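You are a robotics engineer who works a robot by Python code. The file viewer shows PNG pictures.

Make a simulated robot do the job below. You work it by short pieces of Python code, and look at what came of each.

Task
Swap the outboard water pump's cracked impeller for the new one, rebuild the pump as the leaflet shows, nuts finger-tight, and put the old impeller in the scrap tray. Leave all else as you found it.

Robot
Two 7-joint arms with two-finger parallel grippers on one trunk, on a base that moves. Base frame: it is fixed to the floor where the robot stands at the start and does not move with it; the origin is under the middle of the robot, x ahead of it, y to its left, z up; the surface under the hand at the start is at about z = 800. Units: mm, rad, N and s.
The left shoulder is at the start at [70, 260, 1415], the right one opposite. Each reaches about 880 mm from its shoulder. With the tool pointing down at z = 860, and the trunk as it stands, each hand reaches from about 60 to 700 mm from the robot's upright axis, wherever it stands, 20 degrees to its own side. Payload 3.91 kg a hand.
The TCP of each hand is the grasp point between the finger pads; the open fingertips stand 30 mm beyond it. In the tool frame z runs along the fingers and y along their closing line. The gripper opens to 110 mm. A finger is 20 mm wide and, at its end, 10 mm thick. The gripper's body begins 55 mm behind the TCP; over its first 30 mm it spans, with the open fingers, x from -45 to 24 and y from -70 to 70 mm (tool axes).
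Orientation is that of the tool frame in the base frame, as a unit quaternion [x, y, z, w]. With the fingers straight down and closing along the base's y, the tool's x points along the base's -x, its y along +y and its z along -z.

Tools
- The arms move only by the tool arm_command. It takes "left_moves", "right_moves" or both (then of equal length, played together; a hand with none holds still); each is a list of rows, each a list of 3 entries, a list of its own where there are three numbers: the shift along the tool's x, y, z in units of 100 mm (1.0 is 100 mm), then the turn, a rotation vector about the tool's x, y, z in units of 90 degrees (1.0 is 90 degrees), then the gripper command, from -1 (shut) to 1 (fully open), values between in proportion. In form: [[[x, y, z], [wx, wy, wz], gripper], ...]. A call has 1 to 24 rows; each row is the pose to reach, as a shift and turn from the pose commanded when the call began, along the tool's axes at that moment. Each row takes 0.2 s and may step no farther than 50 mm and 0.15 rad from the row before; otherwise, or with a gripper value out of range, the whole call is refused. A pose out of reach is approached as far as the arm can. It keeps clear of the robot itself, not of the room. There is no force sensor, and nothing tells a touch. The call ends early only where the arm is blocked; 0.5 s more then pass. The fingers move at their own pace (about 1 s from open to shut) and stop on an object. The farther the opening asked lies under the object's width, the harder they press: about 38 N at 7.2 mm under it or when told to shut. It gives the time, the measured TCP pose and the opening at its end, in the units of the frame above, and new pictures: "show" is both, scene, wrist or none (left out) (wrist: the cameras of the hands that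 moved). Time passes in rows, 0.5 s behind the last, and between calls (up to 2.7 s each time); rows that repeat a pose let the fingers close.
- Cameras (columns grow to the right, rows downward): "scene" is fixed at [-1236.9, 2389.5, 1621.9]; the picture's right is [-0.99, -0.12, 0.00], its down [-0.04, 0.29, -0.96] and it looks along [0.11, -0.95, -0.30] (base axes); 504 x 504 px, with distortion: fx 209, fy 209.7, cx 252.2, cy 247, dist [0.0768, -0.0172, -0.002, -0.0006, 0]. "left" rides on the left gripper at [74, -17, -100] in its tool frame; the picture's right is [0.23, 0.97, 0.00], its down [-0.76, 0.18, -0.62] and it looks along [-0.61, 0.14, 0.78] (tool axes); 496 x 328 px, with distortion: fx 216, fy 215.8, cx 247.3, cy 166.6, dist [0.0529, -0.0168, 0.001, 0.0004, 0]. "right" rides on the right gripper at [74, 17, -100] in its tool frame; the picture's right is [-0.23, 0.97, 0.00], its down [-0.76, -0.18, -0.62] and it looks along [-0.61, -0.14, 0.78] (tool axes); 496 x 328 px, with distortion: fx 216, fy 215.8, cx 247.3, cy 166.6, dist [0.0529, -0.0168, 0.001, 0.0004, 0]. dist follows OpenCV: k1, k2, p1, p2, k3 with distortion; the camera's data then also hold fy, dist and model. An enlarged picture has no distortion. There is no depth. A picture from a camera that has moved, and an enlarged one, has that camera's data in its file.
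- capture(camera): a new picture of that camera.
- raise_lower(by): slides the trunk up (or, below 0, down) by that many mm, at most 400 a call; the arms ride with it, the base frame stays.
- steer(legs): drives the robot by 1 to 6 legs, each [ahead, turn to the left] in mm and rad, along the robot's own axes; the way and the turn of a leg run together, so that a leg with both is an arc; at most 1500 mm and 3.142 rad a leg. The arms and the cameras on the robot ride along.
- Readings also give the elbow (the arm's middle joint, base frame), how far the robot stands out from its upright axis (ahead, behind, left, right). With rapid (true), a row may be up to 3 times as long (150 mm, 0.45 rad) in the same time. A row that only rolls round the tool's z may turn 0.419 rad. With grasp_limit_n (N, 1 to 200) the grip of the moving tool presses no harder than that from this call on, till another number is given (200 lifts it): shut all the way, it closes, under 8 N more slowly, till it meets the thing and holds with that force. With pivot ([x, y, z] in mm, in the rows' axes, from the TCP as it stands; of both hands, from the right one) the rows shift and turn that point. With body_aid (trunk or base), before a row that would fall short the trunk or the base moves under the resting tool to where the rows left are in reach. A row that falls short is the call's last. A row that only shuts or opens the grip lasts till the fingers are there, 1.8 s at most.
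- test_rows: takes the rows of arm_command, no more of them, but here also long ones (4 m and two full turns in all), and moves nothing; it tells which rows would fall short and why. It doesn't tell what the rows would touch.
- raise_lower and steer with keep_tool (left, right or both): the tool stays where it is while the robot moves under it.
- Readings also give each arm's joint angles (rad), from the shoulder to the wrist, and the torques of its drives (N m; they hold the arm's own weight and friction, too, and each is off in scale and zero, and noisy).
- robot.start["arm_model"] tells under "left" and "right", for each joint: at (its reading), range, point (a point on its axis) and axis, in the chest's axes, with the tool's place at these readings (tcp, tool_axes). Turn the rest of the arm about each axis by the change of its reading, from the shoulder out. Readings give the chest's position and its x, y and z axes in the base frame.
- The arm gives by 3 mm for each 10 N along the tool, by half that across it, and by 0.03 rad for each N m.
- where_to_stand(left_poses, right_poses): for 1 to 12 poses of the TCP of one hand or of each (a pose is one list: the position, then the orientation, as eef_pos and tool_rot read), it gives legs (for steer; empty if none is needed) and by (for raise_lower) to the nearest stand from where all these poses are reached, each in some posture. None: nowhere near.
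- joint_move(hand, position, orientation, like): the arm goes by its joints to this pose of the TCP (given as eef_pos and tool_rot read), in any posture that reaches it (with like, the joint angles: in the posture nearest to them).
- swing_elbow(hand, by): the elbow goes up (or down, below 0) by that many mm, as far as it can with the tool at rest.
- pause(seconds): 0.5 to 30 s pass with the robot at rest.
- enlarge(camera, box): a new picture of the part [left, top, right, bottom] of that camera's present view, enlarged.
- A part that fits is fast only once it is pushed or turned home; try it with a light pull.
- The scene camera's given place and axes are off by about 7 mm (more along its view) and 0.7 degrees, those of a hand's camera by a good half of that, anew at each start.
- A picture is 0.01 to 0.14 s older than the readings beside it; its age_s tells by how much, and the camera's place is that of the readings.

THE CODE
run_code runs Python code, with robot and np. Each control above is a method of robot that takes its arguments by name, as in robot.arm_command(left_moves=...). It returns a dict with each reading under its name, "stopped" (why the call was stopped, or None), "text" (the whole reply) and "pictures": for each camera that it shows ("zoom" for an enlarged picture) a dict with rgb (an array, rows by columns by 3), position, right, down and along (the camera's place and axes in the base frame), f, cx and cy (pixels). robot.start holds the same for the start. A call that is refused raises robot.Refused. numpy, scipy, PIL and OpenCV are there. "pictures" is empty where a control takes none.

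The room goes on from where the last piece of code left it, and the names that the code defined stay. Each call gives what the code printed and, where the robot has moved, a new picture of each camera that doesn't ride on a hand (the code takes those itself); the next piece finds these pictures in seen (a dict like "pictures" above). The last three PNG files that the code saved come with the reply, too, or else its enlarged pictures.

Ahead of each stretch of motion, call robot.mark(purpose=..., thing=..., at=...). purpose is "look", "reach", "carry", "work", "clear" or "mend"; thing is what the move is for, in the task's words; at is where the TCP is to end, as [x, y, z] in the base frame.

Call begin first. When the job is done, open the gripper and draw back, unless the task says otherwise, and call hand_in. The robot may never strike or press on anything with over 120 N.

Request:
begin()

```text
The code runs in /workdir/runs/start0.
t: 0.0
left_eef_pos: [466.1, 451.4, 1075.6]
left_tool_rot: [0.001, 1.0, 0.0, 0.0]
left_grip_width: 109.8
left_joint angles: [1.386, 1.077, -1.562, 1.749, -1.433, -0.113, 2.236]
left_joint torques: [15.77, 1.15, 7.87, 0.88, 0.07, -0.1, -0.01]
left_elbow: [272.4, 579.5, 1376.1]
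right_eef_pos: [639.8, -81.6, 1080.4]
right_tool_rot: [0.0, 1.0, 0.0, 0.0]
right_grip_width: 109.9
right_joint angles: [0.801, -0.22, -0.218, 1.138, 0.023, -1.962, 0.286]
right_joint torques: [26.4, -2.92, 1.78, 8.21, -0.67, 0.04, 0.09]
right_elbow: [356.3, -171.2, 1181.2]
trunk travel left (down, up): [-925.0, 15.0]
robot x, y, heading: [4.0, 0.5, -0.0]
stands out: [687.0, 284.0, 649.0, 328.0]
chest position: [1.1, 0.2, 1415.0]
chest axes: [[1.0, 0.0, -0.0002], [0.0, 1.0, -0.0002], [0.0002, 0.0002, 1.0]]
at 0 s; pictures: scene
```

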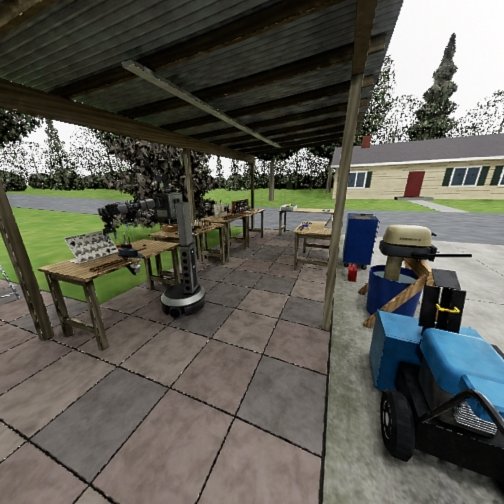

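```python
from PIL import Image
import json
def sv(p,name,scale=1):
    im=Image.fromarray(p['rgb'])
    if scale!=1: im=im.resize((int(im.width*scale),int(im.height*scale)),Image.LANCZOS)
    im.save(name)
r=robot.capture(camera='left'); L0=r['pictures']['left']; sv(L0,'l.png',2)
r=robot.capture(camera='right'); R0=r['pictures']['right']; sv(R0,'r.png',2)
print(r['text'])
r=robot.enlarge(camera='scene',box=[30,180,200,350]); sv(r['pictures']['zoom'],'z.png')
print({k:v for k,v in R0.items() if k!='rgb'})
print(robot.start.keys()); print(robot.start['arm_model'])
```

```text
taken
{'position': array([ 565.4,  -63.3, 1181.3]), 'right': array([2.280e-01, 9.737e-01, 8.000e-04]), 'down': array([ 0.7605, -0.1786,  0.6243]), 'along': array([ 0.608 , -0.1418, -0.7812]), 'f': 216.0, 'cx': 247.3, 'cy': 166.6, 'fy': 215.8, 'dist': array([ 0.0529, -0.0168,  0.001 ,  0.0004,  0.    ]), 'model': 'radial', 'age_s': 0.031}
dict_keys(['stopped', 'text', 't', 'left_eef_pos', 'left_tool_rot', 'left_grip_width', 'left_joint angles', 'left_joint torques', 'left_elbow', 'right_eef_pos', 'right_tool_rot', 'right_grip_width', 'right_joint angles', 'right_joint torques', 'right_elbow', 'trunk travel left (down, up)', 'robot x, y, heading', 'stands out', 'chest position', 'chest axes', 'pictures', 'arm_model'])
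{'left': {'at': [1.38527, 1.07669, -1.56224, 1.74917, -1.43361, -0.11345, 2.23577], 'range': [[-1.15192, 2.96706], [-0.40143, 2.56563], [-2.56563, 2.56563], [0.03491, 2.51327], [-1.46608, 1.46608], [-2.00713, 2.00713], [-3.00197, 3.00197]], 'point': [[69.7, 187.5, 0.1], [69.7, 259.8, 0.1], [122.7, 359.8, -9.8], [273.0, 578.3, -37.6], [470.8, 457.9, -72.7], [465.4, 451.0, -149.7], [465.4, 451.1, -204.7]], 'axis': [[0.0, -1.0, -0.0002], [0.1843, -0.0002, 0.9829], [-0.4662, -0.8804, 0.0872], [-0.1769, -0.0038, -0.9842], [-0.6126, -0.7822, 0.1131], [-0.7873, 0.6166, 0.0002], [0.0, -0.0002, 1.0]], 'slides': [False, False, False, False, False, False, False], 'tcp': [465.4, 451.1, -339.7], 'tool_axes': [[-1.0, -0.0006, 0.0], [-0.0006, 1.0, 0.0002], [0.0, 0.0002, -1.0]]}, 'right': {'at': [0.80163, -0.21939, -0.21886, 1.13761, 0.02304, -1.9621, 0.28693], 'range': [[-1.15192, 2.96706], [-0.40143, 2.56563], [-2.56563, 2.56563], [0.03491, 2.51327], [-1.46608, 1.46608], [-2.00713, 2.00713], [-3.00197, 3.00197]], 'point': [[69.7, -188.1, 0.0], [69.7, -260.5, 0.0], [149.4, -235.7, -77.0], [355.1, -171.5, -234.0], [570.6, -102.3, -174.1], [639.4, -82.0, -144.5], [639.4, -82.0, -199.5]], 'axis': [[0.0, -1.0, -0.0002], [-0.6954, 0.0002, -0.7186], [0.7014, 0.2178, -0.6787], [0.3037, -0.9527, 0.0081], [0.3659, 0.1088, -0.9243], [0.2833, -0.959, -0.0007], [0.0002, 0.0008, -1.0]], 'slides': [False, False, False, False, False, False, False], 'tcp': [639.4, -81.9, -334.5], 'tool_axes': [[-1.0, -0.0002, -0.0002], [-0.0002, 1.0, 0.0008], [0.0002, 0.0008, -1.0]]}}
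at 0 s; pictures: l.png, r.png, z.png
```

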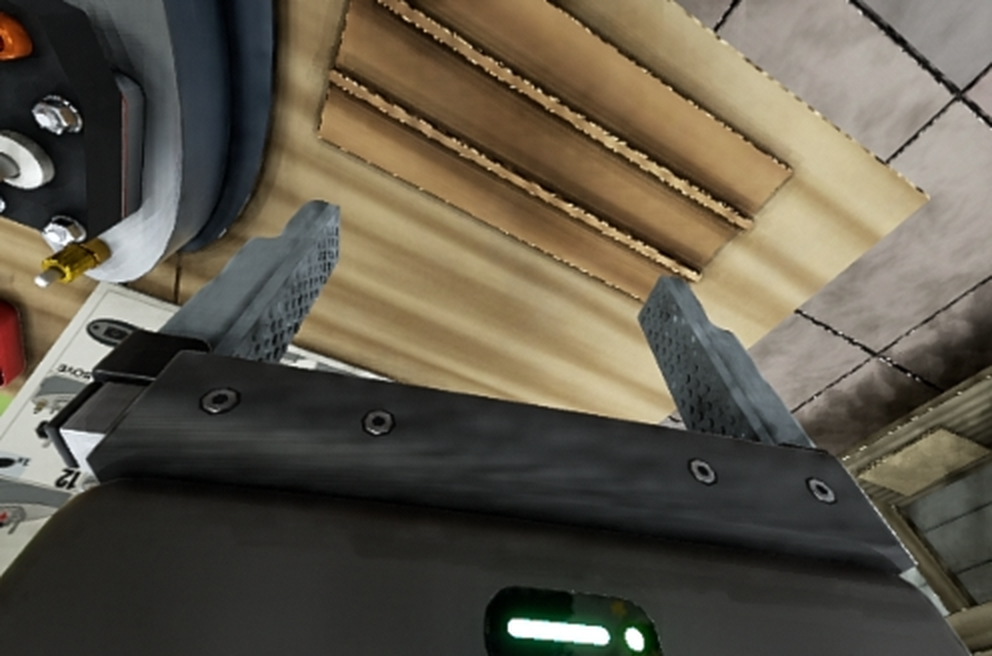

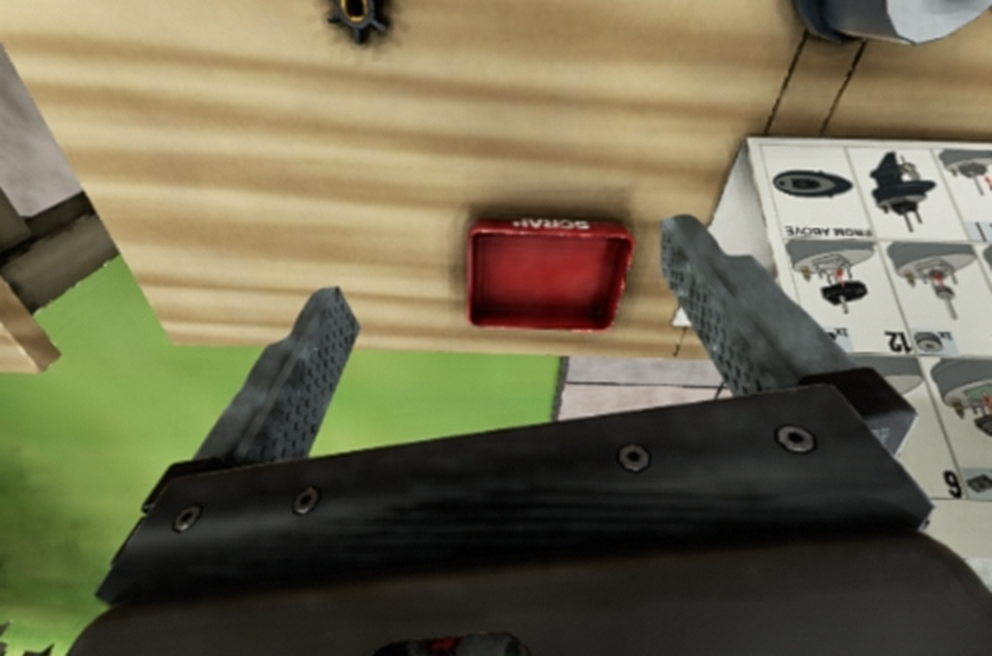

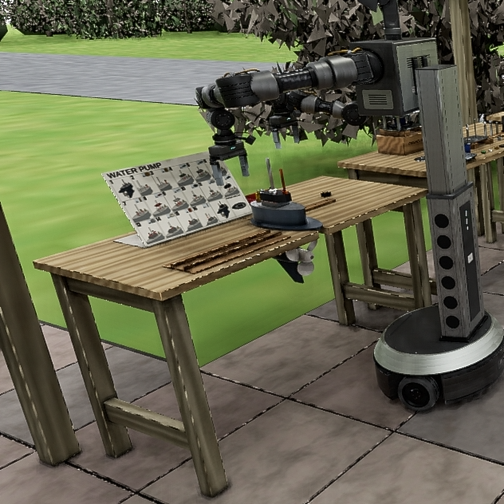

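```python
r=robot.enlarge(camera='scene',box=[60,225,120,270]); sv(r['pictures']['zoom'],'z1.png',2); print(r['pictures']['zoom']['rgb'].shape)
r=robot.enlarge(camera='scene',box=[100,225,150,280]); sv(r['pictures']['zoom'],'z2.png',2)
r=robot.enlarge(camera='right',box=[360,50,496,270]); sv(r['pictures']['zoom'],'z3.png',2);print(r['pictures']['zoom']['rgb'].shape)
print({k:v for k,v in r['pictures']['zoom'].items() if k!='rgb'})
```

```text
(504, 504, 3)
(324, 496, 3)
{'position': array([ 565.4,  -63.3, 1181.3]), 'right': array([2.280e-01, 9.737e-01, 8.000e-04]), 'down': array([ 0.7605, -0.1786,  0.6243]), 'along': array([ 0.608 , -0.1418, -0.7812]), 'f': 325.3, 'cx': 117.9, 'cy': 171.9, 'age_s': 0.031}
at 0 s; pictures: z1.png, z2.png, z3.png
```

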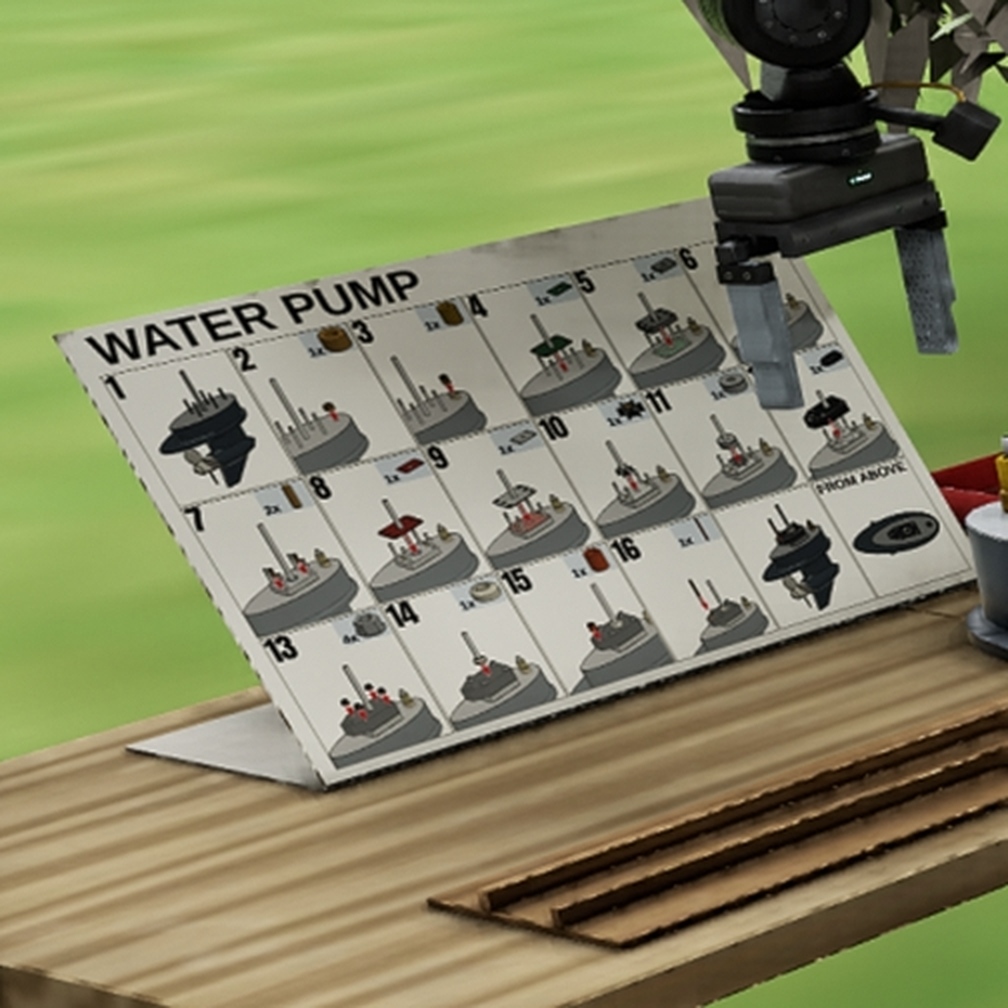

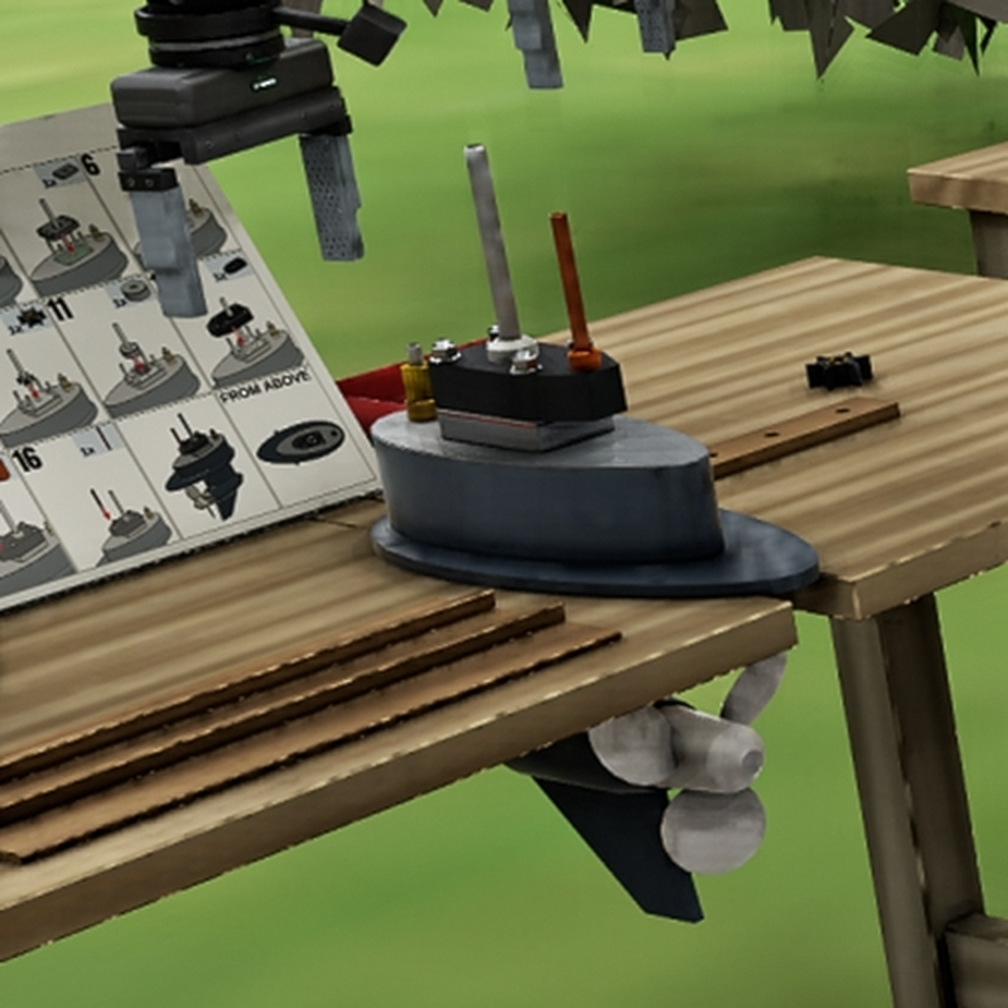

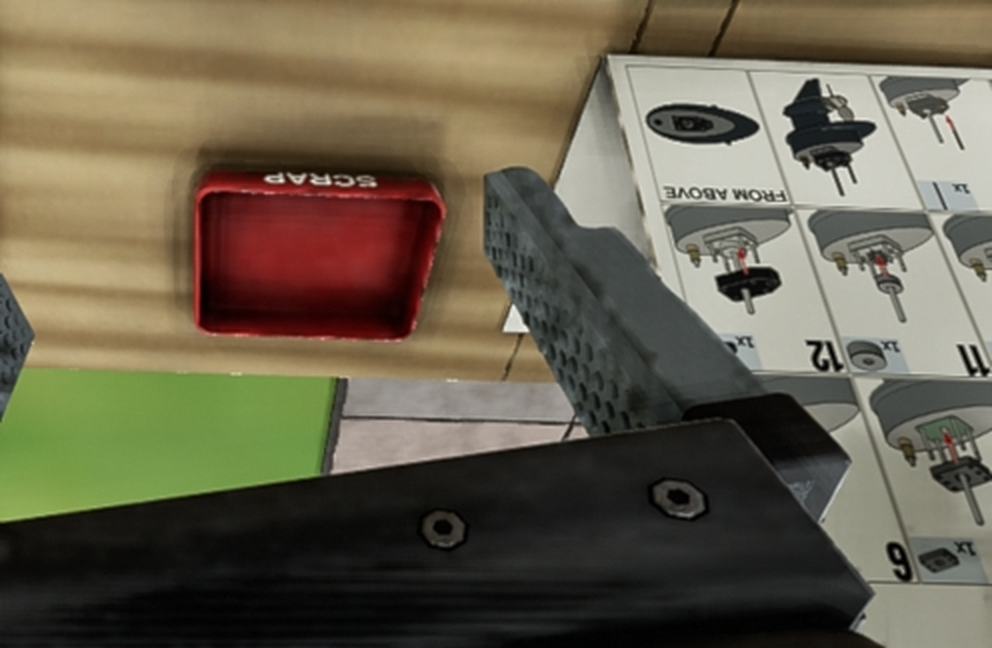

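```python
import cv2
def zoom(cam,box,name=None,scale=2,rot=False):
    r=robot.enlarge(camera=cam,box=[int(b) for b in box]); p=r['pictures']['zoom']
    if name:
        im=Image.fromarray(p['rgb'])
        if rot: im=im.rotate(180)
        im=im.resize((int(im.width*scale),int(im.height*scale)),Image.LANCZOS); im.save(name)
    return p
a=zoom('right',[372,62,496,180],'z1.png',2,True)
b=zoom('left',[0,0,130,150],'z2.png',2)
c=zoom('scene',[62,232,122,268],'z3.png',3)
```

```text
at 0 s; pictures: z1.png, z2.png, z3.png
```

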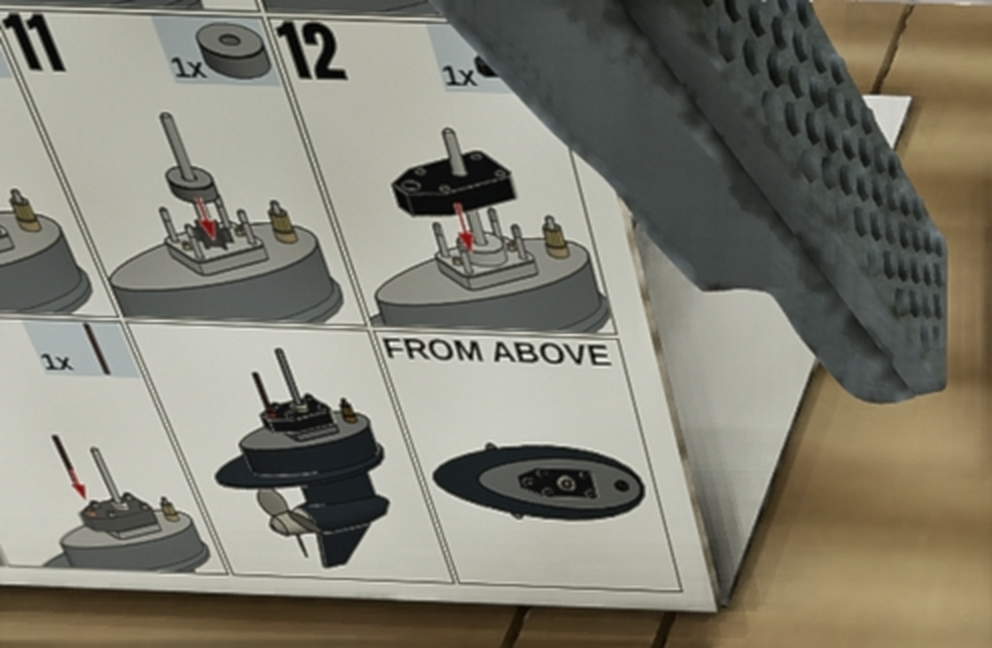

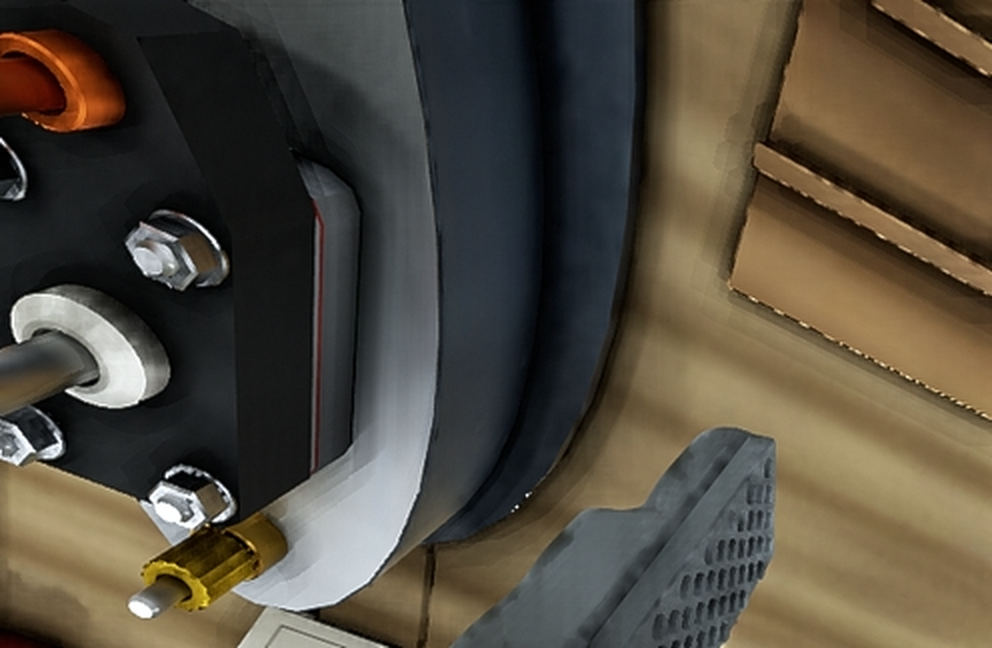

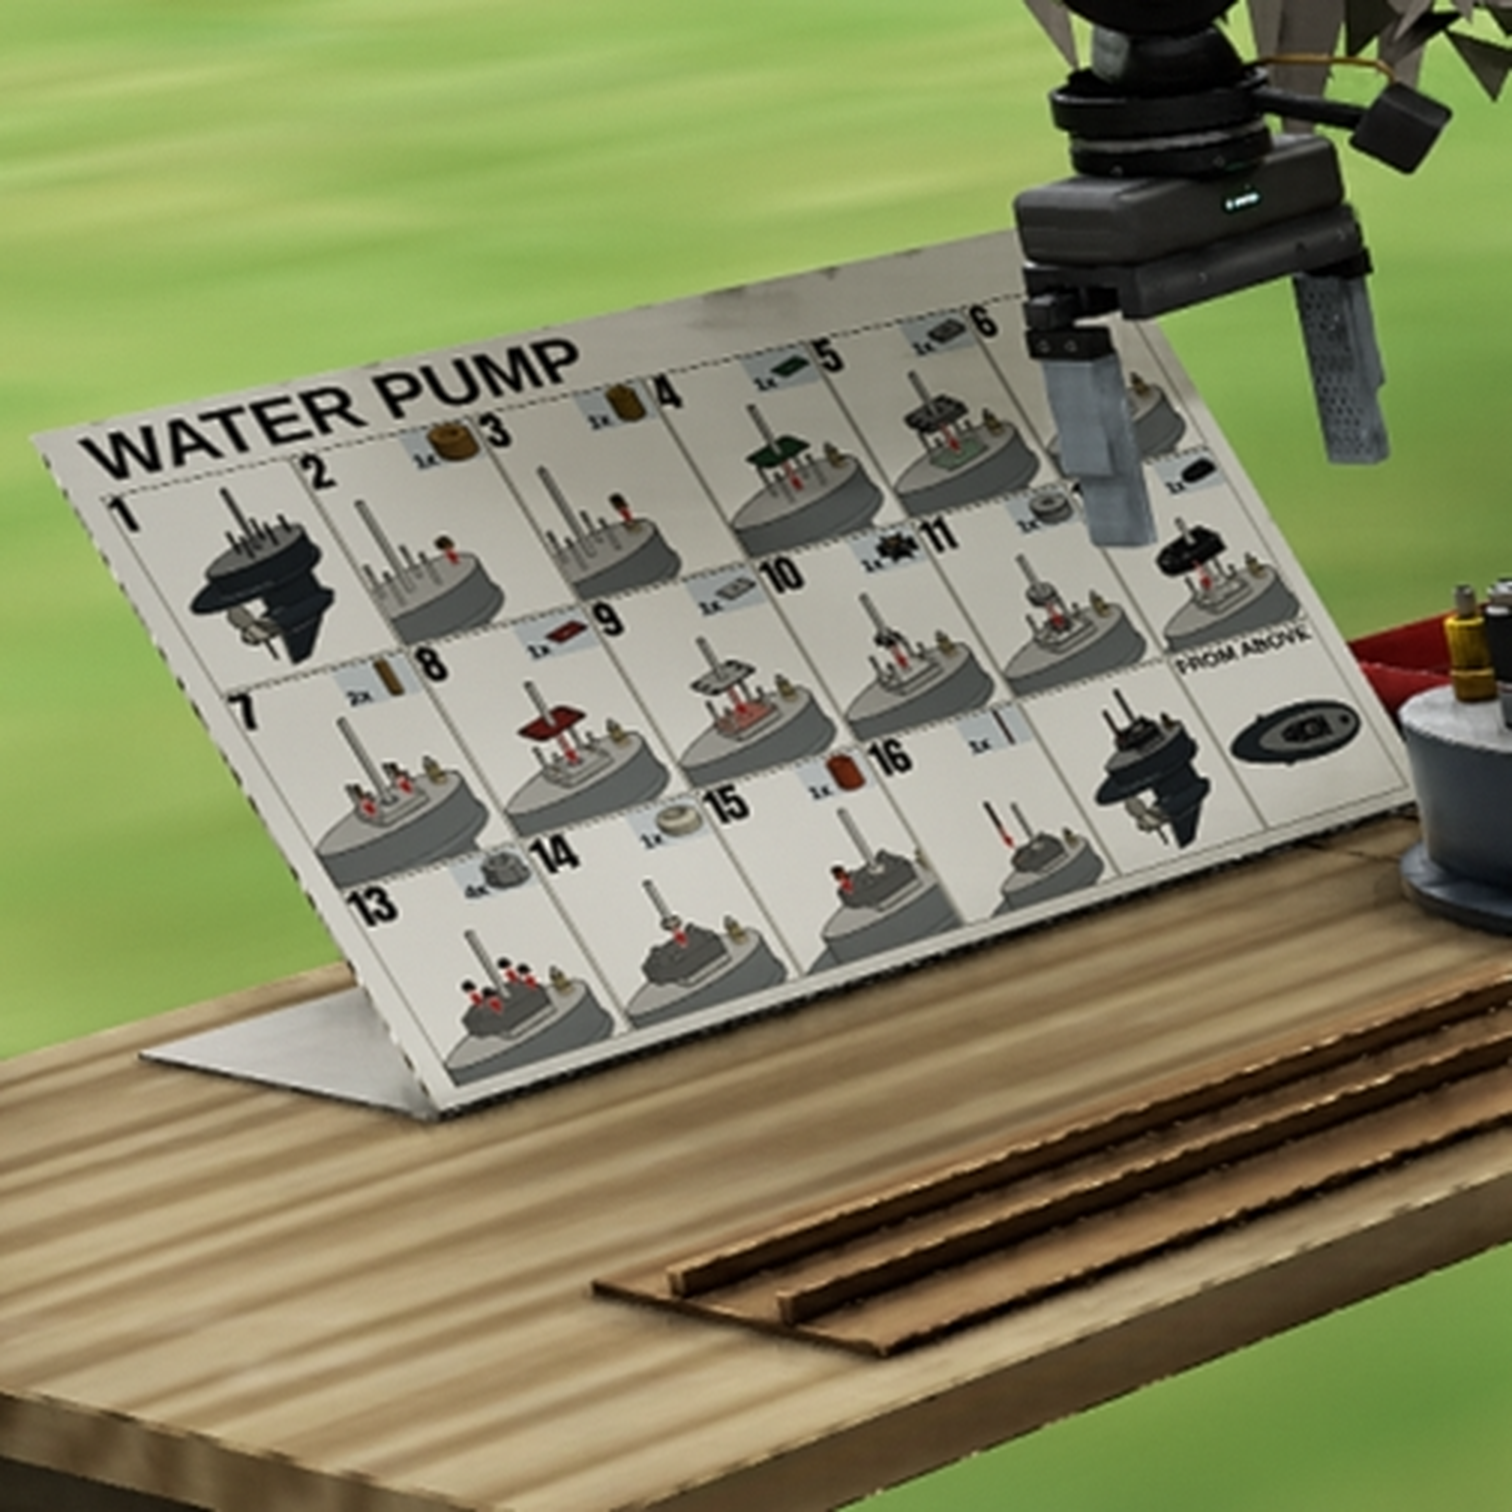

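```python
from scipy.spatial.transform import Rotation as Rot
from scipy.optimize import least_squares
np.set_printoptions(precision=2,suppress=True,linewidth=150)
def camR(p): 
    M=np.array([p['right'],p['down'],p['along']],float).T
    U,_,Vt=np.linalg.svd(M); return U@Vt
def Kof(p): return np.array([[p['f'],0,p['cx']],[0,p.get('fy',p['f']),p['cy']],[0,0,1.]])
def ray(p,u,v):
    d=p.get('dist')
    if d is not None:
        xy=cv2.undistortPointsIter(np.array([[[u,v]]],float),Kof(p),np.array(d,float),None,None,(3,100,1e-9))[0,0]
    else: xy=[(u-p['cx'])/p['f'],(v-p['cy'])/p.get('fy',p['f'])]
    w=camR(p)@np.array([xy[0],xy[1],1.]); return np.array(p['position'],float),w/np.linalg.norm(w)
def proj(p,X):
    X=np.atleast_2d(np.array(X,float)); c=(X-np.array(p['position']))@camR(p)
    d=p.get('dist'); d=np.zeros(5) if d is None else np.array(d,float)
    return cv2.projectPoints(c,np.zeros(3),np.zeros(3),Kof(p),d)[0][:,0,:]
def onz(p,u,v,z):
    o,w=ray(p,u,v); return o+w*(z-o[2])/w[2]
def tri(rays):
    A=np.zeros((3,3));b=np.zeros(3)
    for o,w in rays:
        M=np.eye(3)-np.outer(w,w);A+=M;b+=M@o
    X=np.linalg.solve(A,b)
    return X,[float(np.linalg.norm(np.cross(X-o,w))) for o,w in rays]
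SZ=zoom('scene',[100,225,150,280])
print({k:v for k,v in SZ.items() if k!='rgb'})
print({k:v for k,v in b.items() if k!='rgb'})
# correspondences (pixels in 2x pictures)
pairs={'shift top':((415,345),(140,607)),'nutFL':((445,343),(168,512)),'nutRL':((525,349),(150,262)),'grom':((584,350),(48,80)),'ring':((510,340),(80,345))}
for k,(s,l) in pairs.items():
    print(k,tri([ray(SZ,s[0]/2,s[1]/2),ray(b,l[0]/2,l[1]/2)]))
for n,(u,v) in {'boardL corner':(318,135),'boardL c2':(793,172),'table corner':(930,198)}.items(): print(n,onz(L0,u/2,v/2,800))
for n,(u,v) in {'imp':(357,10),'tray':(550,275),'leaflet corner':(748,138),'table corner':(168,345)}.items(): print(n,onz(R0,u/2,v/2,805))
for n,(u,v) in {'imp':(840,380),'boardR end':(898,412),'h1':(843,410),'h2':(772,434),'boardL':(620,636),'tablefront':(793,600)}.items(): print(n,onz(SZ,u/2,v/2,800))
```

```text
{'position': array([-1236.9,  2389.5,  1621.9]), 'right': array([-0.99, -0.12,  0.  ]), 'down': array([-0.04,  0.29, -0.96]), 'along': array([ 0.11, -0.95, -0.3 ]), 'f': 1958.0, 'cx': 1410.5, 'cy': 200.5, 'age_s': 0.087}
{'position': array([ 391.9,  435.1, 1175.5]), 'right': array([-0.23,  0.97,  0.  ]), 'down': array([0.76, 0.18, 0.62]), 'along': array([ 0.61,  0.14, -0.78]), 'f': 480.7, 'cx': 558.3, 'cy': 360.4, 'age_s': 0.031}
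shift top (array([622.6 , 150.17, 900.42]), [11.546854128177849, 11.546854128177987])
nutFL (array([574.9 , 181.72, 911.73]), [11.214905238761803, 11.214905238761686])
nutRL (array([499.41, 205.06, 915.45]), [9.96323708342123, 9.963237083421326])
grom (array([464.43, 194.94, 912.57]), [8.43656067460698, 8.43656067460699])
ring (array([528.38, 178.22, 913.17]), [8.694596161246272, 8.694596161245903])
boardL corner [516.62 318.9  800.  ]
boardL c2 [456.71 708.19 800.  ]
table corner [451.16 835.64 800.  ]
imp [ 559.63 -158.74  805.  ]
tray [798.   -60.28 805.  ]
leaflet corner [708.5 113.1 805. ]
table corner [ 791.26 -489.02  805.  ]
imp [ 502.78 -121.97  800.  ]
boardR end [416.13 -54.64 800.  ]
h1 [457.29 -54.44 800.  ]
h2 [472.73   3.27 800.  ]
boardL [319.86 381.79 800.  ]
tablefront [255.72 311.67 800.  ]
at 0 s; pictures: 011_zoom.png
```

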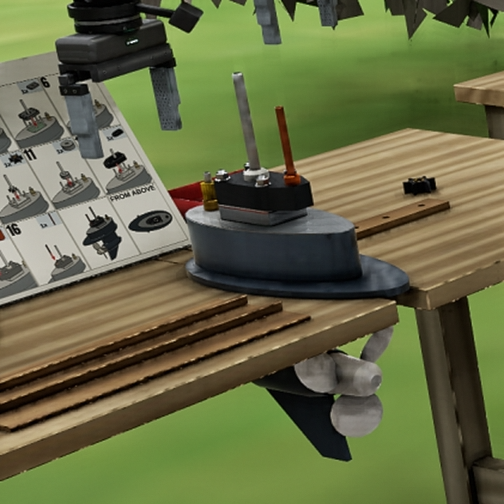

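```python
from scipy.spatial.transform import Slerp
RD=Rot.from_quat([0,1,0,0])
def Rdown(yaw=0,tilt=0):
    # yaw about world z (deg); tilt: hand leans toward its +x (camera) side when positive
    return Rot.from_euler('z',yaw,degrees=True)*Rot.from_euler('y',-tilt,degrees=True)*RD
ST={'last':robot.start}
CMD={h:[np.array(robot.start[h+'_eef_pos'],float),Rot.from_quat(robot.start[h+'_tool_rot']),1.0] for h in('left','right')}
def meas(h): 
    r=ST['last']; return np.array(r[h+'_eef_pos'],float),Rot.from_quat(r[h+'_tool_rot'])
def G(w): return float(np.clip(w/55.-1,-1,1))
def sample(start,wps,v=40,w=0.13,ease=True,nmin=1):
    P=[start[0]]+[np.array(x[0],float) for x in wps]; R=[start[1]]+[x[1] for x in wps]; g=[start[2]]
    for x in wps: g.append(g[-1] if x[2] is None else x[2])
    L=[0]
    for i in range(len(wps)):
        vi=wps[i][3] if len(wps[i])>3 else v
        L.append(L[-1]+max(np.linalg.norm(P[i+1]-P[i])/vi,(R[i].inv()*R[i+1]).magnitude()/w,1e-3))
    T=L[-1]
    n=max(nmin,int(np.ceil(T+(1.0 if ease and T>1.5 else 0))))
    wt=np.ones(n)
    if ease and n>2: wt[0]=wt[-1]=0.5
    s=np.cumsum(wt)/wt.sum()*T; s[-1]=T
    sl=Slerp(L,Rot.concatenate(R)); out=[]
    for si in s:
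        si=min(si,T)
        out.append((np.array([np.interp(si,L,[p[k] for p in P]) for k in range(3)]),sl(si),float(np.interp(si,L,g))))
    return out
def torows(c,poses):
    return [[(c[1].inv().apply(p-c[0])/100).tolist(),((c[1].inv()*R).as_rotvec()/(np.pi/2)).tolist(),float(g)] for p,R,g in poses]
def report(r,hs):
    for h in hs:
        p,R=meas(h); c=CMD[h]
        print(h,'t',r['t'],'pos',p,'err',p-c[0],'roterr(deg,world)',np.degrees((R*c[1].inv()).as_rotvec()),'w',r[h+'_grip_width'],'q',r[h+'_joint angles'])
    if r['stopped']: print('STOPPED',r['stopped'],'\n',r['text'])
def play(seq,quiet=False,**kw):
    # seq: {hand:[(p,R,g),...]}
    n=max(len(s) for s in seq.values())
    seq={h:list(s)+[s[-1]]*(n-len(s)) for h,s in seq.items()}
    k=int(np.ceil(n/24)); m=int(np.ceil(n/k))
    for i in range(0,n,m):
        a={h+'_moves':torows(CMD[h],s[i:i+m]) for h,s in seq.items()}
        r=robot.arm_command(show='none',**a,**kw); ST['last']=r
        for h,s in seq.items(): CMD[h]=list(s[i:i+m][-1])
        if r['stopped']: break
    if not quiet or r['stopped']: report(r,seq.keys())
    return r
def go(h,wps,v=40,w=0.13,nmin=1,quiet=False,**kw):
    return play({h:sample(CMD[h],wps,v,w,nmin=nmin)},quiet=quiet,**kw)
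PICS={}
def snap(h,name,save=None,scale=2):
    r=robot.capture(camera=h); p=r['pictures'][h]; p['hand']=h; p['tcp']=meas(h); PICS[name]=p
    if save: Image.fromarray(p['rgb']).resize((int(496*scale),int(328*scale)),Image.LANCZOS).save(save)
    return p
def zsnap(h,name,X,half=42,save=None,scale=2,base=None):
    # enlarged picture around world point X
    b0=base or robot.capture(camera=h)['pictures'][h]
    u,v=proj(b0,X)[0]; H,W=b0['rgb'].shape[:2]; hh=half*H/W
    u=np.clip(u,half,W-half); v=np.clip(v,hh,H-hh)
    p=zoom(h,[u-half,v-hh,u+half,v+hh],save,scale); p['hand']=h
    if h!='scene': p['tcp']=meas(h)
    PICS[name]=p; return p
for n,p,h in(('L0',L0,'left'),('R0',R0,'right'),('L0z',b,'left')): p['hand']=h;p['tcp']=meas(h);PICS[n]=p
zsnap('right','R0imp',[560,-159,805],42,'z1.png')
robot.mark(purpose='reach',thing='water tube',at=[464,195,985])
go('right',[([470,0,1110],Rdown(0),G(70))])
snap('right','A','a.png')
zsnap('right','Az',[528,178,940],80,'z2.png')
```

```text
right t 0.7 pos [ 640.3  -81.1 1080.4] err [170.3 -81.1 -29.6] roterr(deg,world) [0.   0.11 0.  ] w 98.3 q [0.803, -0.22, -0.22, 1.134, 0.024, -1.96, 0.288]
STOPPED stopped in row 2 (right hand): the arm was blocked (arm near the robot's body); the commanded pose is now the measured one 
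 t: 0.7
left_eef_pos: [466.5, 451.5, 1075.3]
left_tool_rot: [0.001, 1.0, 0.0, 0.0]
left_grip_width: 109.8
left_joint angles: [1.384, 1.077, -1.562, 1.747, -1.433, -0.113, 2.234]
left_joint torques: [15.44, 1.24, 7.89, 0.96, 0.07, -0.11, 0.02]
left_elbow: [272.4, 579.5, 1376.1]
right_eef_pos: [640.3, -81.1, 1080.4]
right_tool_rot: [0.0, 1.0, 0.0, -0.001]
right_grip_width: 98.3
right_joint angles: [0.803, -0.22, -0.22, 1.134, 0.024, -1.96, 0.288]
right_joint torques: [26.16, -4.28, 2.06, 7.81, -0.53, 0.03, -0.06]
right_elbow: [353.6, -169.7, 1184.0]
right hand out of reach, approached as far as the arm can: row 2 (row 2: joint 6 at its end (1 is at the shoulder); short by 37.0 mm and 0.0 rad)
right joints allow a turn about the tool's z of: [3.491, 0.0]
trunk travel left (down, up): [-925.0, 15.0]
robot x, y, heading: [4.0, 0.5, -0.0]
stands out: [688.0, 284.0, 649.0, 328.0]
chest position: [1.3, 0.1, 1415.0]
chest axes: [[1.0, 0.0, -0.0004], [0.0, 1.0, -0.0001], [0.0004, 0.0001, 1.0]]
stopped in row 2 (right hand): the arm was blocked (arm near the robot's body); the commanded pose is now the measured one
at 1 s; pictures: scene, z1.png, a.png, z2.png
```

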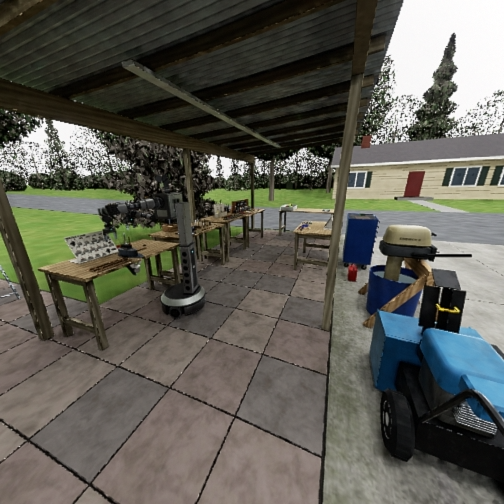

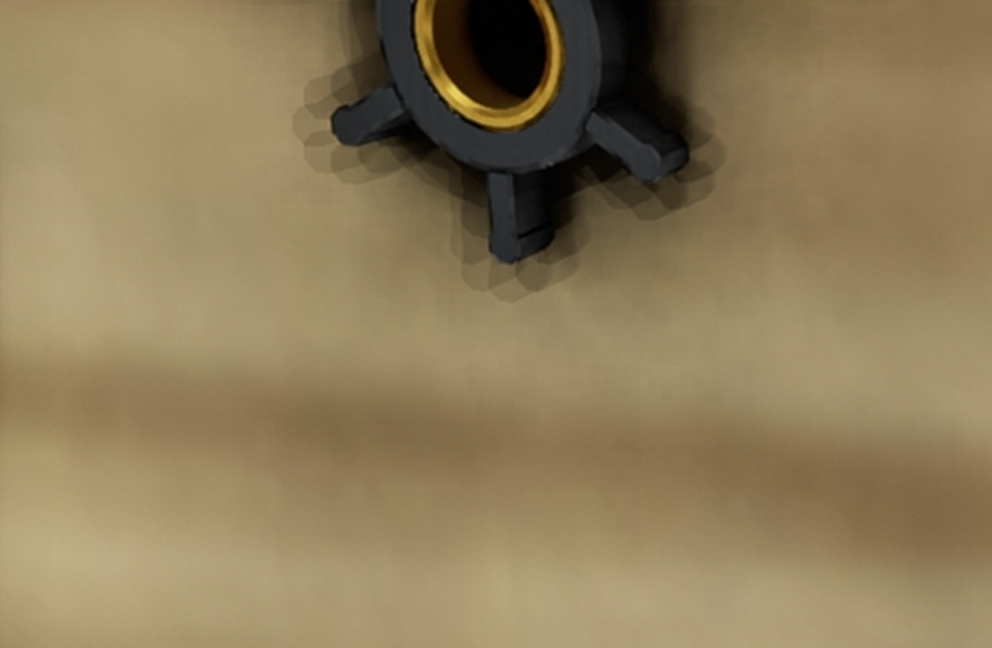

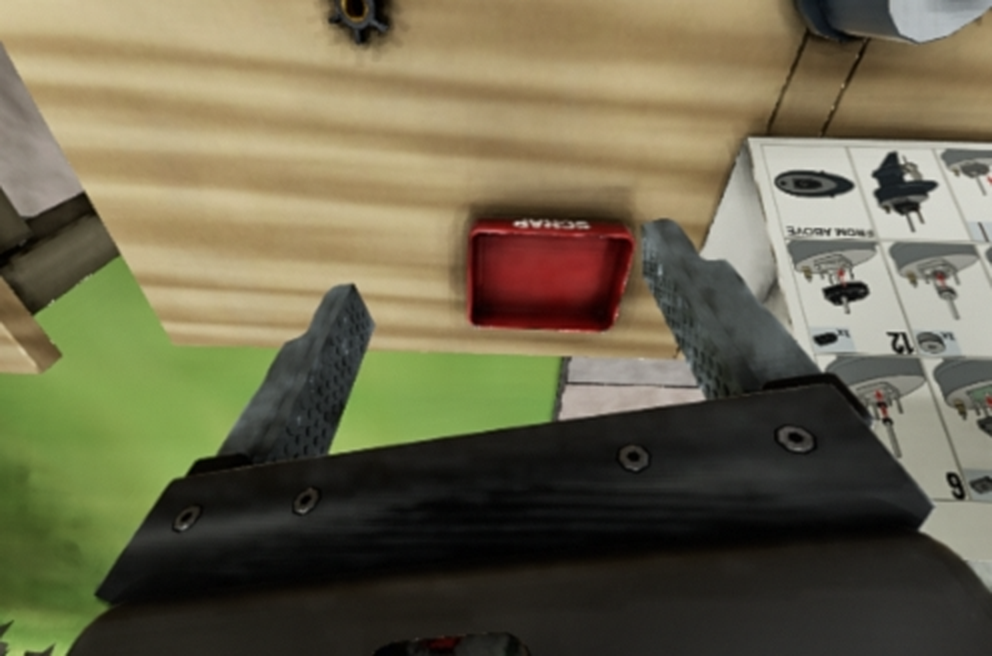

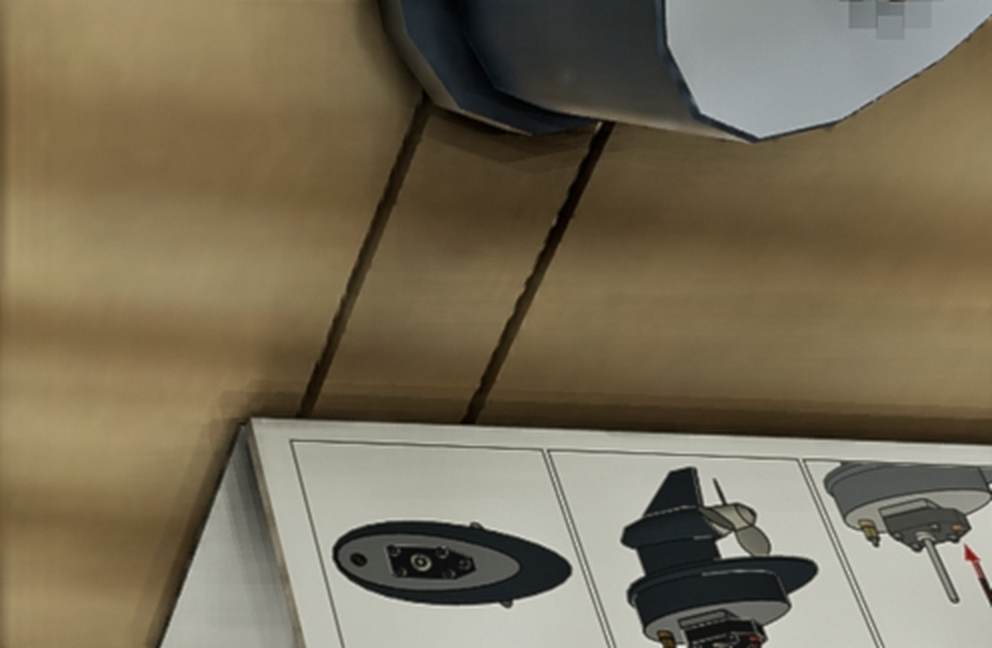

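```python
AM=robot.start['arm_model']
def fk(h,q,chest=None,full=False):
    m=AM[h]; T=np.eye(4); pts=[]; axs=[]
    for i in range(7):
        a=np.array(m['axis'][i]);a/=np.linalg.norm(a); p=np.array(m['point'][i])
        pts.append(T[:3,:3]@p+T[:3,3]); axs.append(T[:3,:3]@a)
        Ri=Rot.from_rotvec(a*(q[i]-m['at'][i])).as_matrix(); Ti=np.eye(4);Ti[:3,:3]=Ri;Ti[:3,3]=p-Ri@p; T=T@Ti
    c=np.array(ST['last']['chest position']) if chest is None else np.array(chest)
    pos=T[:3,:3]@np.array(m['tcp'])+T[:3,3]+c; R=Rot.from_matrix(T[:3,:3]@np.array(m['tool_axes']).T)
    if full: return pos,R,np.array(pts)+c,np.array(axs)
    return pos,R
def ik(h,p,R,q0,chest=None,wq=0.5):
    rg=np.array(AM[h]['range']); q0=np.clip(q0,rg[:,0]+1e-3,rg[:,1]-1e-3)
    def f(q):
        P,RR=fk(h,q,chest); return np.r_[P-p,300*(RR*R.inv()).as_rotvec(),wq*(q-q0)]
    s=least_squares(f,q0,bounds=(rg[:,0],rg[:,1]),max_nfev=60)
    return s.x,np.linalg.norm(s.fun[:6])
def margin(h,q):
    rg=np.array(AM[h]['range']); return np.minimum(q-rg[:,0],rg[:,1]-q)
for h in('left','right'):
    p,R=meas(h); CMD[h][0]=p if h=='right' else CMD[h][0]
    print(fk(h,ST['last'][h+'_joint angles'])[0],p)
CMD['right']=[meas('right')[0],meas('right')[1],G(98.3)]
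def test(h,wps,v=40,w=0.13):
    s=sample(CMD[h],wps,v,w)
    if len(s)>24: s=[s[int(i)] for i in np.linspace(len(s)/24-1,len(s)-1,24)]
    r=robot.test_rows(**{h+'_moves':torows(CMD[h],s)}); print(r['text']); return r
test('right',[([470,0,1110],Rdown(0),G(70))])
rng=np.random.default_rng(0)
for h in('right','left'):
  for p in ([470,0,1110],[455,190,1110],[464,195,980],[530,180,930]):
    sols=[]
    for k in range(12):
        rg=np.array(AM[h]['range']); q0=rng.uniform(rg[:,0],rg[:,1])*0.5+0.5*rg.mean(1)
        q,e=ik(h,np.array(p),Rdown(0),q0)
        if e<1: sols.append((margin(h,q)[:6].min(),q,fk(h,q,full=True)[2][3]))
    sols.sort(key=lambda x:-x[0])
    print(h,p)
    for s in sols[:3]: print('   ',round(s[0],2),s[1],s[2])
```

```text
[ 466.62  451.67 1074.82] [ 466.5  451.5 1075.3]
[ 641.07  -81.25 1080.28] [ 640.3  -81.1 1080.4]
right hand would fall short: row 2, 3, 4, 5, 6 (row 2: joint 6 at its end (1 is at the shoulder); short by 36.0 mm and 0.0 rad; another posture of the arm reaches the last pose; with body_aid the robot looks for a place from which the rows are in reach)
right [470, 0, 1110]
    0.35 [ 1.76 -0.05 -2.    1.67 -1.12  0.14 -3.  ] [ 443.47 -214.74 1472.41]
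    0.35 [ 1.76 -0.05 -2.    1.67 -1.12  0.14 -3.  ] [ 443.47 -214.74 1472.4 ]
right [455, 190, 1110]
right [464, 195, 980]
right [530, 180, 930]
left [470, 0, 1110]
    0.26 [ 1.93 -0.14 -2.27  1.72 -0.79  0.25 -2.88] [ 425.75  182.21 1526.07]
left [455, 190, 1110]
left [464, 195, 980]
    0.07 [ 1.21  0.5  -1.63  1.74 -1.39 -0.35  2.79] [ 395.93  413.33 1292.32]
    0.0 [ 1.15  0.5  -1.53  1.73 -1.47 -0.38  2.77] [ 389.14  413.59 1275.97]
    0.0 [ 1.15  0.5  -1.53  1.73 -1.47 -0.38  2.77] [ 389.14  413.59 1275.97]
left [530, 180, 930]
    0.18 [ 0.34 -0.07 -0.13  1.48 -0.08 -1.83  0.22] [ 227.09  229.86 1070.26]
    0.18 [ 0.34 -0.07 -0.12  1.48 -0.11 -1.83  0.24] [ 227.1   228.72 1070.36]
    0.17 [ 0.34 -0.09 -0.08  1.48 -0.21 -1.83  0.3 ] [ 227.37  225.12 1070.83]
at 1 s; pictures: scene
```

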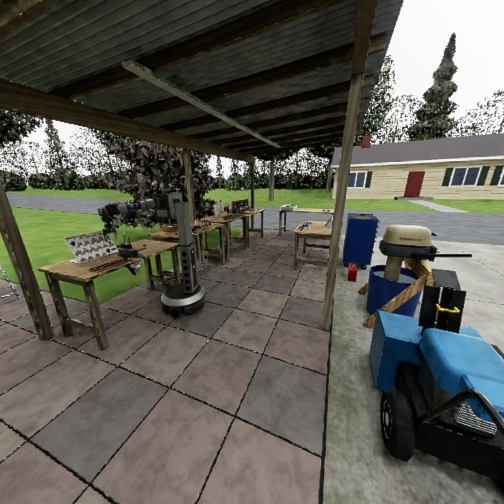

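```python
import time
def fkfast_setup(h):
    m=AM[h]; return np.array(m['axis'])/np.linalg.norm(m['axis'],axis=1)[:,None],np.array(m['point']),np.array(m['at']),np.array(m['tcp']),np.array(m['tool_axes']).T
FS={h:fkfast_setup(h) for h in AM}
def rod(a,t):
    K=np.array([[0,-a[2],a[1]],[a[2],0,-a[0]],[-a[1],a[0],0]]); return np.eye(3)+np.sin(t)*K+(1-np.cos(t))*K@K
def fkc(h,q):
    A,Pp,at,tcp,TA=FS[h]; R=np.eye(3);t=np.zeros(3);pts=[];ax=[]
    for i in range(7):
        pts.append(R@Pp[i]+t);ax.append(R@A[i]); Ri=rod(A[i],q[i]-at[i]); t=t+R@(Pp[i]-Ri@Pp[i]); R=R@Ri
    return R@tcp+t,R@TA,np.array(pts),np.array(ax)
def ikc(h,p,Rm,q0,free7=False,it=60):
    # chest-frame IK, keeps joints away from their ends
    rg=np.array(AM[h]['range']).copy(); q=np.array(q0,float)
    if free7: rg[6]=[-20,20]
    for k in range(it):
        P,R,pts,ax=fkc(h,q); e=np.r_[p-P,200*Rot.from_matrix(Rm@R.T).as_rotvec()]
        J=np.r_[np.cross(ax,P-pts).T,200*ax.T]
        Jp=J.T@np.linalg.inv(J@J.T+25*np.eye(6))
        lo=q-rg[:,0];hi=rg[:,1]-q; g=np.exp(-lo/0.12)-np.exp(-hi/0.12); g=g/(np.abs(g).max()+0.05)
        dq=Jp@e+(np.eye(7)-np.linalg.pinv(J)@J)@g*(0.06 if k<it-6 else 0)
        dq*=min(1,0.3/(np.abs(dq).max()+1e-9)); q=q+dq
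    P,R,pts,ax=fkc(h,q); e=np.linalg.norm(np.r_[p-P,200*Rot.from_matrix(Rm@R.T).as_rotvec()])
    return q,e,np.minimum(q-rg[:,0],rg[:,1]-q).min(),pts
t0=time.time()
qo=np.array(robot.start['left_joint angles']); qd=np.array([0.4,0.1,-0.1,1.4,0,-1.8,0.2])
for nm,q0 in(('out',qo),('down',qd)):
  for z in(830,930,1100):
    print(nm,z,' rows x, cols y',list(range(-100,601,100)))
    for x in range(300,801,100):
        s=''
        for y in range(-100,601,100):
            q,e,m,_=ikc('left',np.array([x,y,z-1415.]),Rdown(0).as_matrix(),q0,True,40)
            s+=' %5.2f'%m if e<2 else '     .'
        print(x,s)
print(time.time()-t0)
```

```text
out 830  rows x, cols y [-100, 0, 100, 200, 300, 400, 500, 600]
300   0.12  0.34  0.41  0.48  0.59  0.74  0.81  0.80
400   0.06  0.35  0.44  0.49  0.55  0.63  0.69  0.73
500  -0.67  0.22  0.45  0.49  0.53  0.57  0.60  0.33
600      .     . -0.24  0.33  0.40  0.14     .     .
700      .     .     .     .     .     .     .     .
800      .     .     .     .     .     .     .     .
out 930  rows x, cols y [-100, 0, 100, 200, 300, 400, 500, 600]
300   0.07  0.26  0.36  0.36  0.34  0.43  0.60  0.67
400   0.10  0.33  0.40  0.41  0.43  0.46  0.50  0.54
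500  -0.02  0.31  0.40  0.42  0.43  0.45  0.46  0.48
600      .  0.02  0.35  0.39  0.41  0.42  0.47     .
700      .     .     .     .     .     .     .     .
800      .     .     .     .     .     .     .     .
out 1100  rows x, cols y [-100, 0, 100, 200, 300, 400, 500, 600]
300   0.03  0.22  0.07 -0.09 -0.11  0.02  0.05  0.10
400   0.11  0.33  0.39  0.27  0.26  0.19  0.12  0.09
500   0.09  0.34  0.38  0.36  0.32  0.27  0.22  0.20
600  -0.16  0.23  0.32  0.33  0.31  0.28  0.24  0.20
700      .     . -0.14  0.15  0.18 -0.07 -0.43     .
800      .     .     .     .     .     .     .     .
down 830  rows x, cols y [-100, 0, 100, 200, 300, 400, 500, 600]
300   0.20  0.39  0.39  0.41  0.36  0.30  0.38  0.43
400   0.09  0.27  0.37  0.39  0.39  0.40  0.43  0.52
500  -0.05  0.17  0.29  0.37  0.43  0.48  0.55  0.55
600      .     .  0.23  0.36  0.47  0.56     .     .
700      .     .     .     .     .     .     .     .
800      .     .     .     .     .     .     .     .
down 930  rows x, cols y [-100, 0, 100, 200, 300, 400, 500, 600]
300   0.13  0.07  0.06  0.08  0.08  0.07  0.07  0.11
400   0.11  0.12  0.08  0.07  0.07  0.08  0.11  0.19
500   0.01  0.18  0.17  0.14  0.13  0.16  0.22  0.33
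600      .  0.10  0.24  0.30  0.29  0.33  0.44     .
700      .     .     .     .     .     .     .     .
800      .     .     .     .     .     .     .     .
down 1100  rows x, cols y [-100, 0, 100, 200, 300, 400, 500, 600]
300  -0.37 -0.49 -0.57 -0.60 -0.60 -0.58 -0.51 -0.40
400  -0.26 -0.38 -0.46 -0.51 -0.51 -0.48 -0.40 -0.29
500  -0.10 -0.24 -0.32 -0.36 -0.37 -0.33 -0.26 -0.13
600  -0.09 -0.02 -0.12 -0.17 -0.17 -0.13 -0.05  0.11
700      .     .  0.19  0.13  0.12  0.18  0.38     .
800      .     .     .     .     .     .     .     .
9.580347537994385
at 1 s; pictures: none, as the robot has not moved
```

```python
def go(h,wps,v=40,w=0.13,nmin=1,quiet=False,check=True,**kw):
    s=sample(CMD[h],wps,v,w,nmin=nmin)
    if check:
        s2=s if len(s)<=24 else [s[int(round(i))] for i in np.linspace(len(s)/24-1,len(s)-1,24)]
        t=robot.test_rows(**{h+'_moves':torows(CMD[h],s2)})['text']
        if 'short' in t: raise RuntimeError(t)
    r=play({h:s},quiet=quiet,**kw)
    if r['stopped'] and 'now the measured' in r['stopped']: CMD[h][0],CMD[h][1]=meas(h)
    return r
test('left',[([470,235,1110],Rdown(-35),1)])
robot.mark(purpose='reach',thing='water tube',at=[464,195,1000])
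go('left',[([450,335,1105],Rdown(-22),G(90))])
snap('left','B','a.png'); zsnap('left','Bz',[528,178,930],62,'z1.png')
go('left',[([470,235,1110],Rdown(-35),G(70))])
snap('left','C','a.png'); zsnap('left','Cz',[528,178,930],62,'z2.png')
```

```text
every row is in reach
left t 2.2 pos [ 449.2  334.7 1106.1] err [-0.8 -0.3  1.1] roterr(deg,world) [ 0.25  0.07 -0.01] w 89.7 q [1.754, 0.848, -2.016, 2.047, -1.248, -0.033, 2.354]
left t 3.5 pos [ 470.   235.1 1109.4] err [ 0.   0.1 -0.6] roterr(deg,world) [0.14 0.07 0.34] w 70.4 q [1.73, 0.581, -1.967, 1.998, -1.239, -0.003, 2.358]
at 4 s; pictures: scene, z1.png, a.png, z2.png
```

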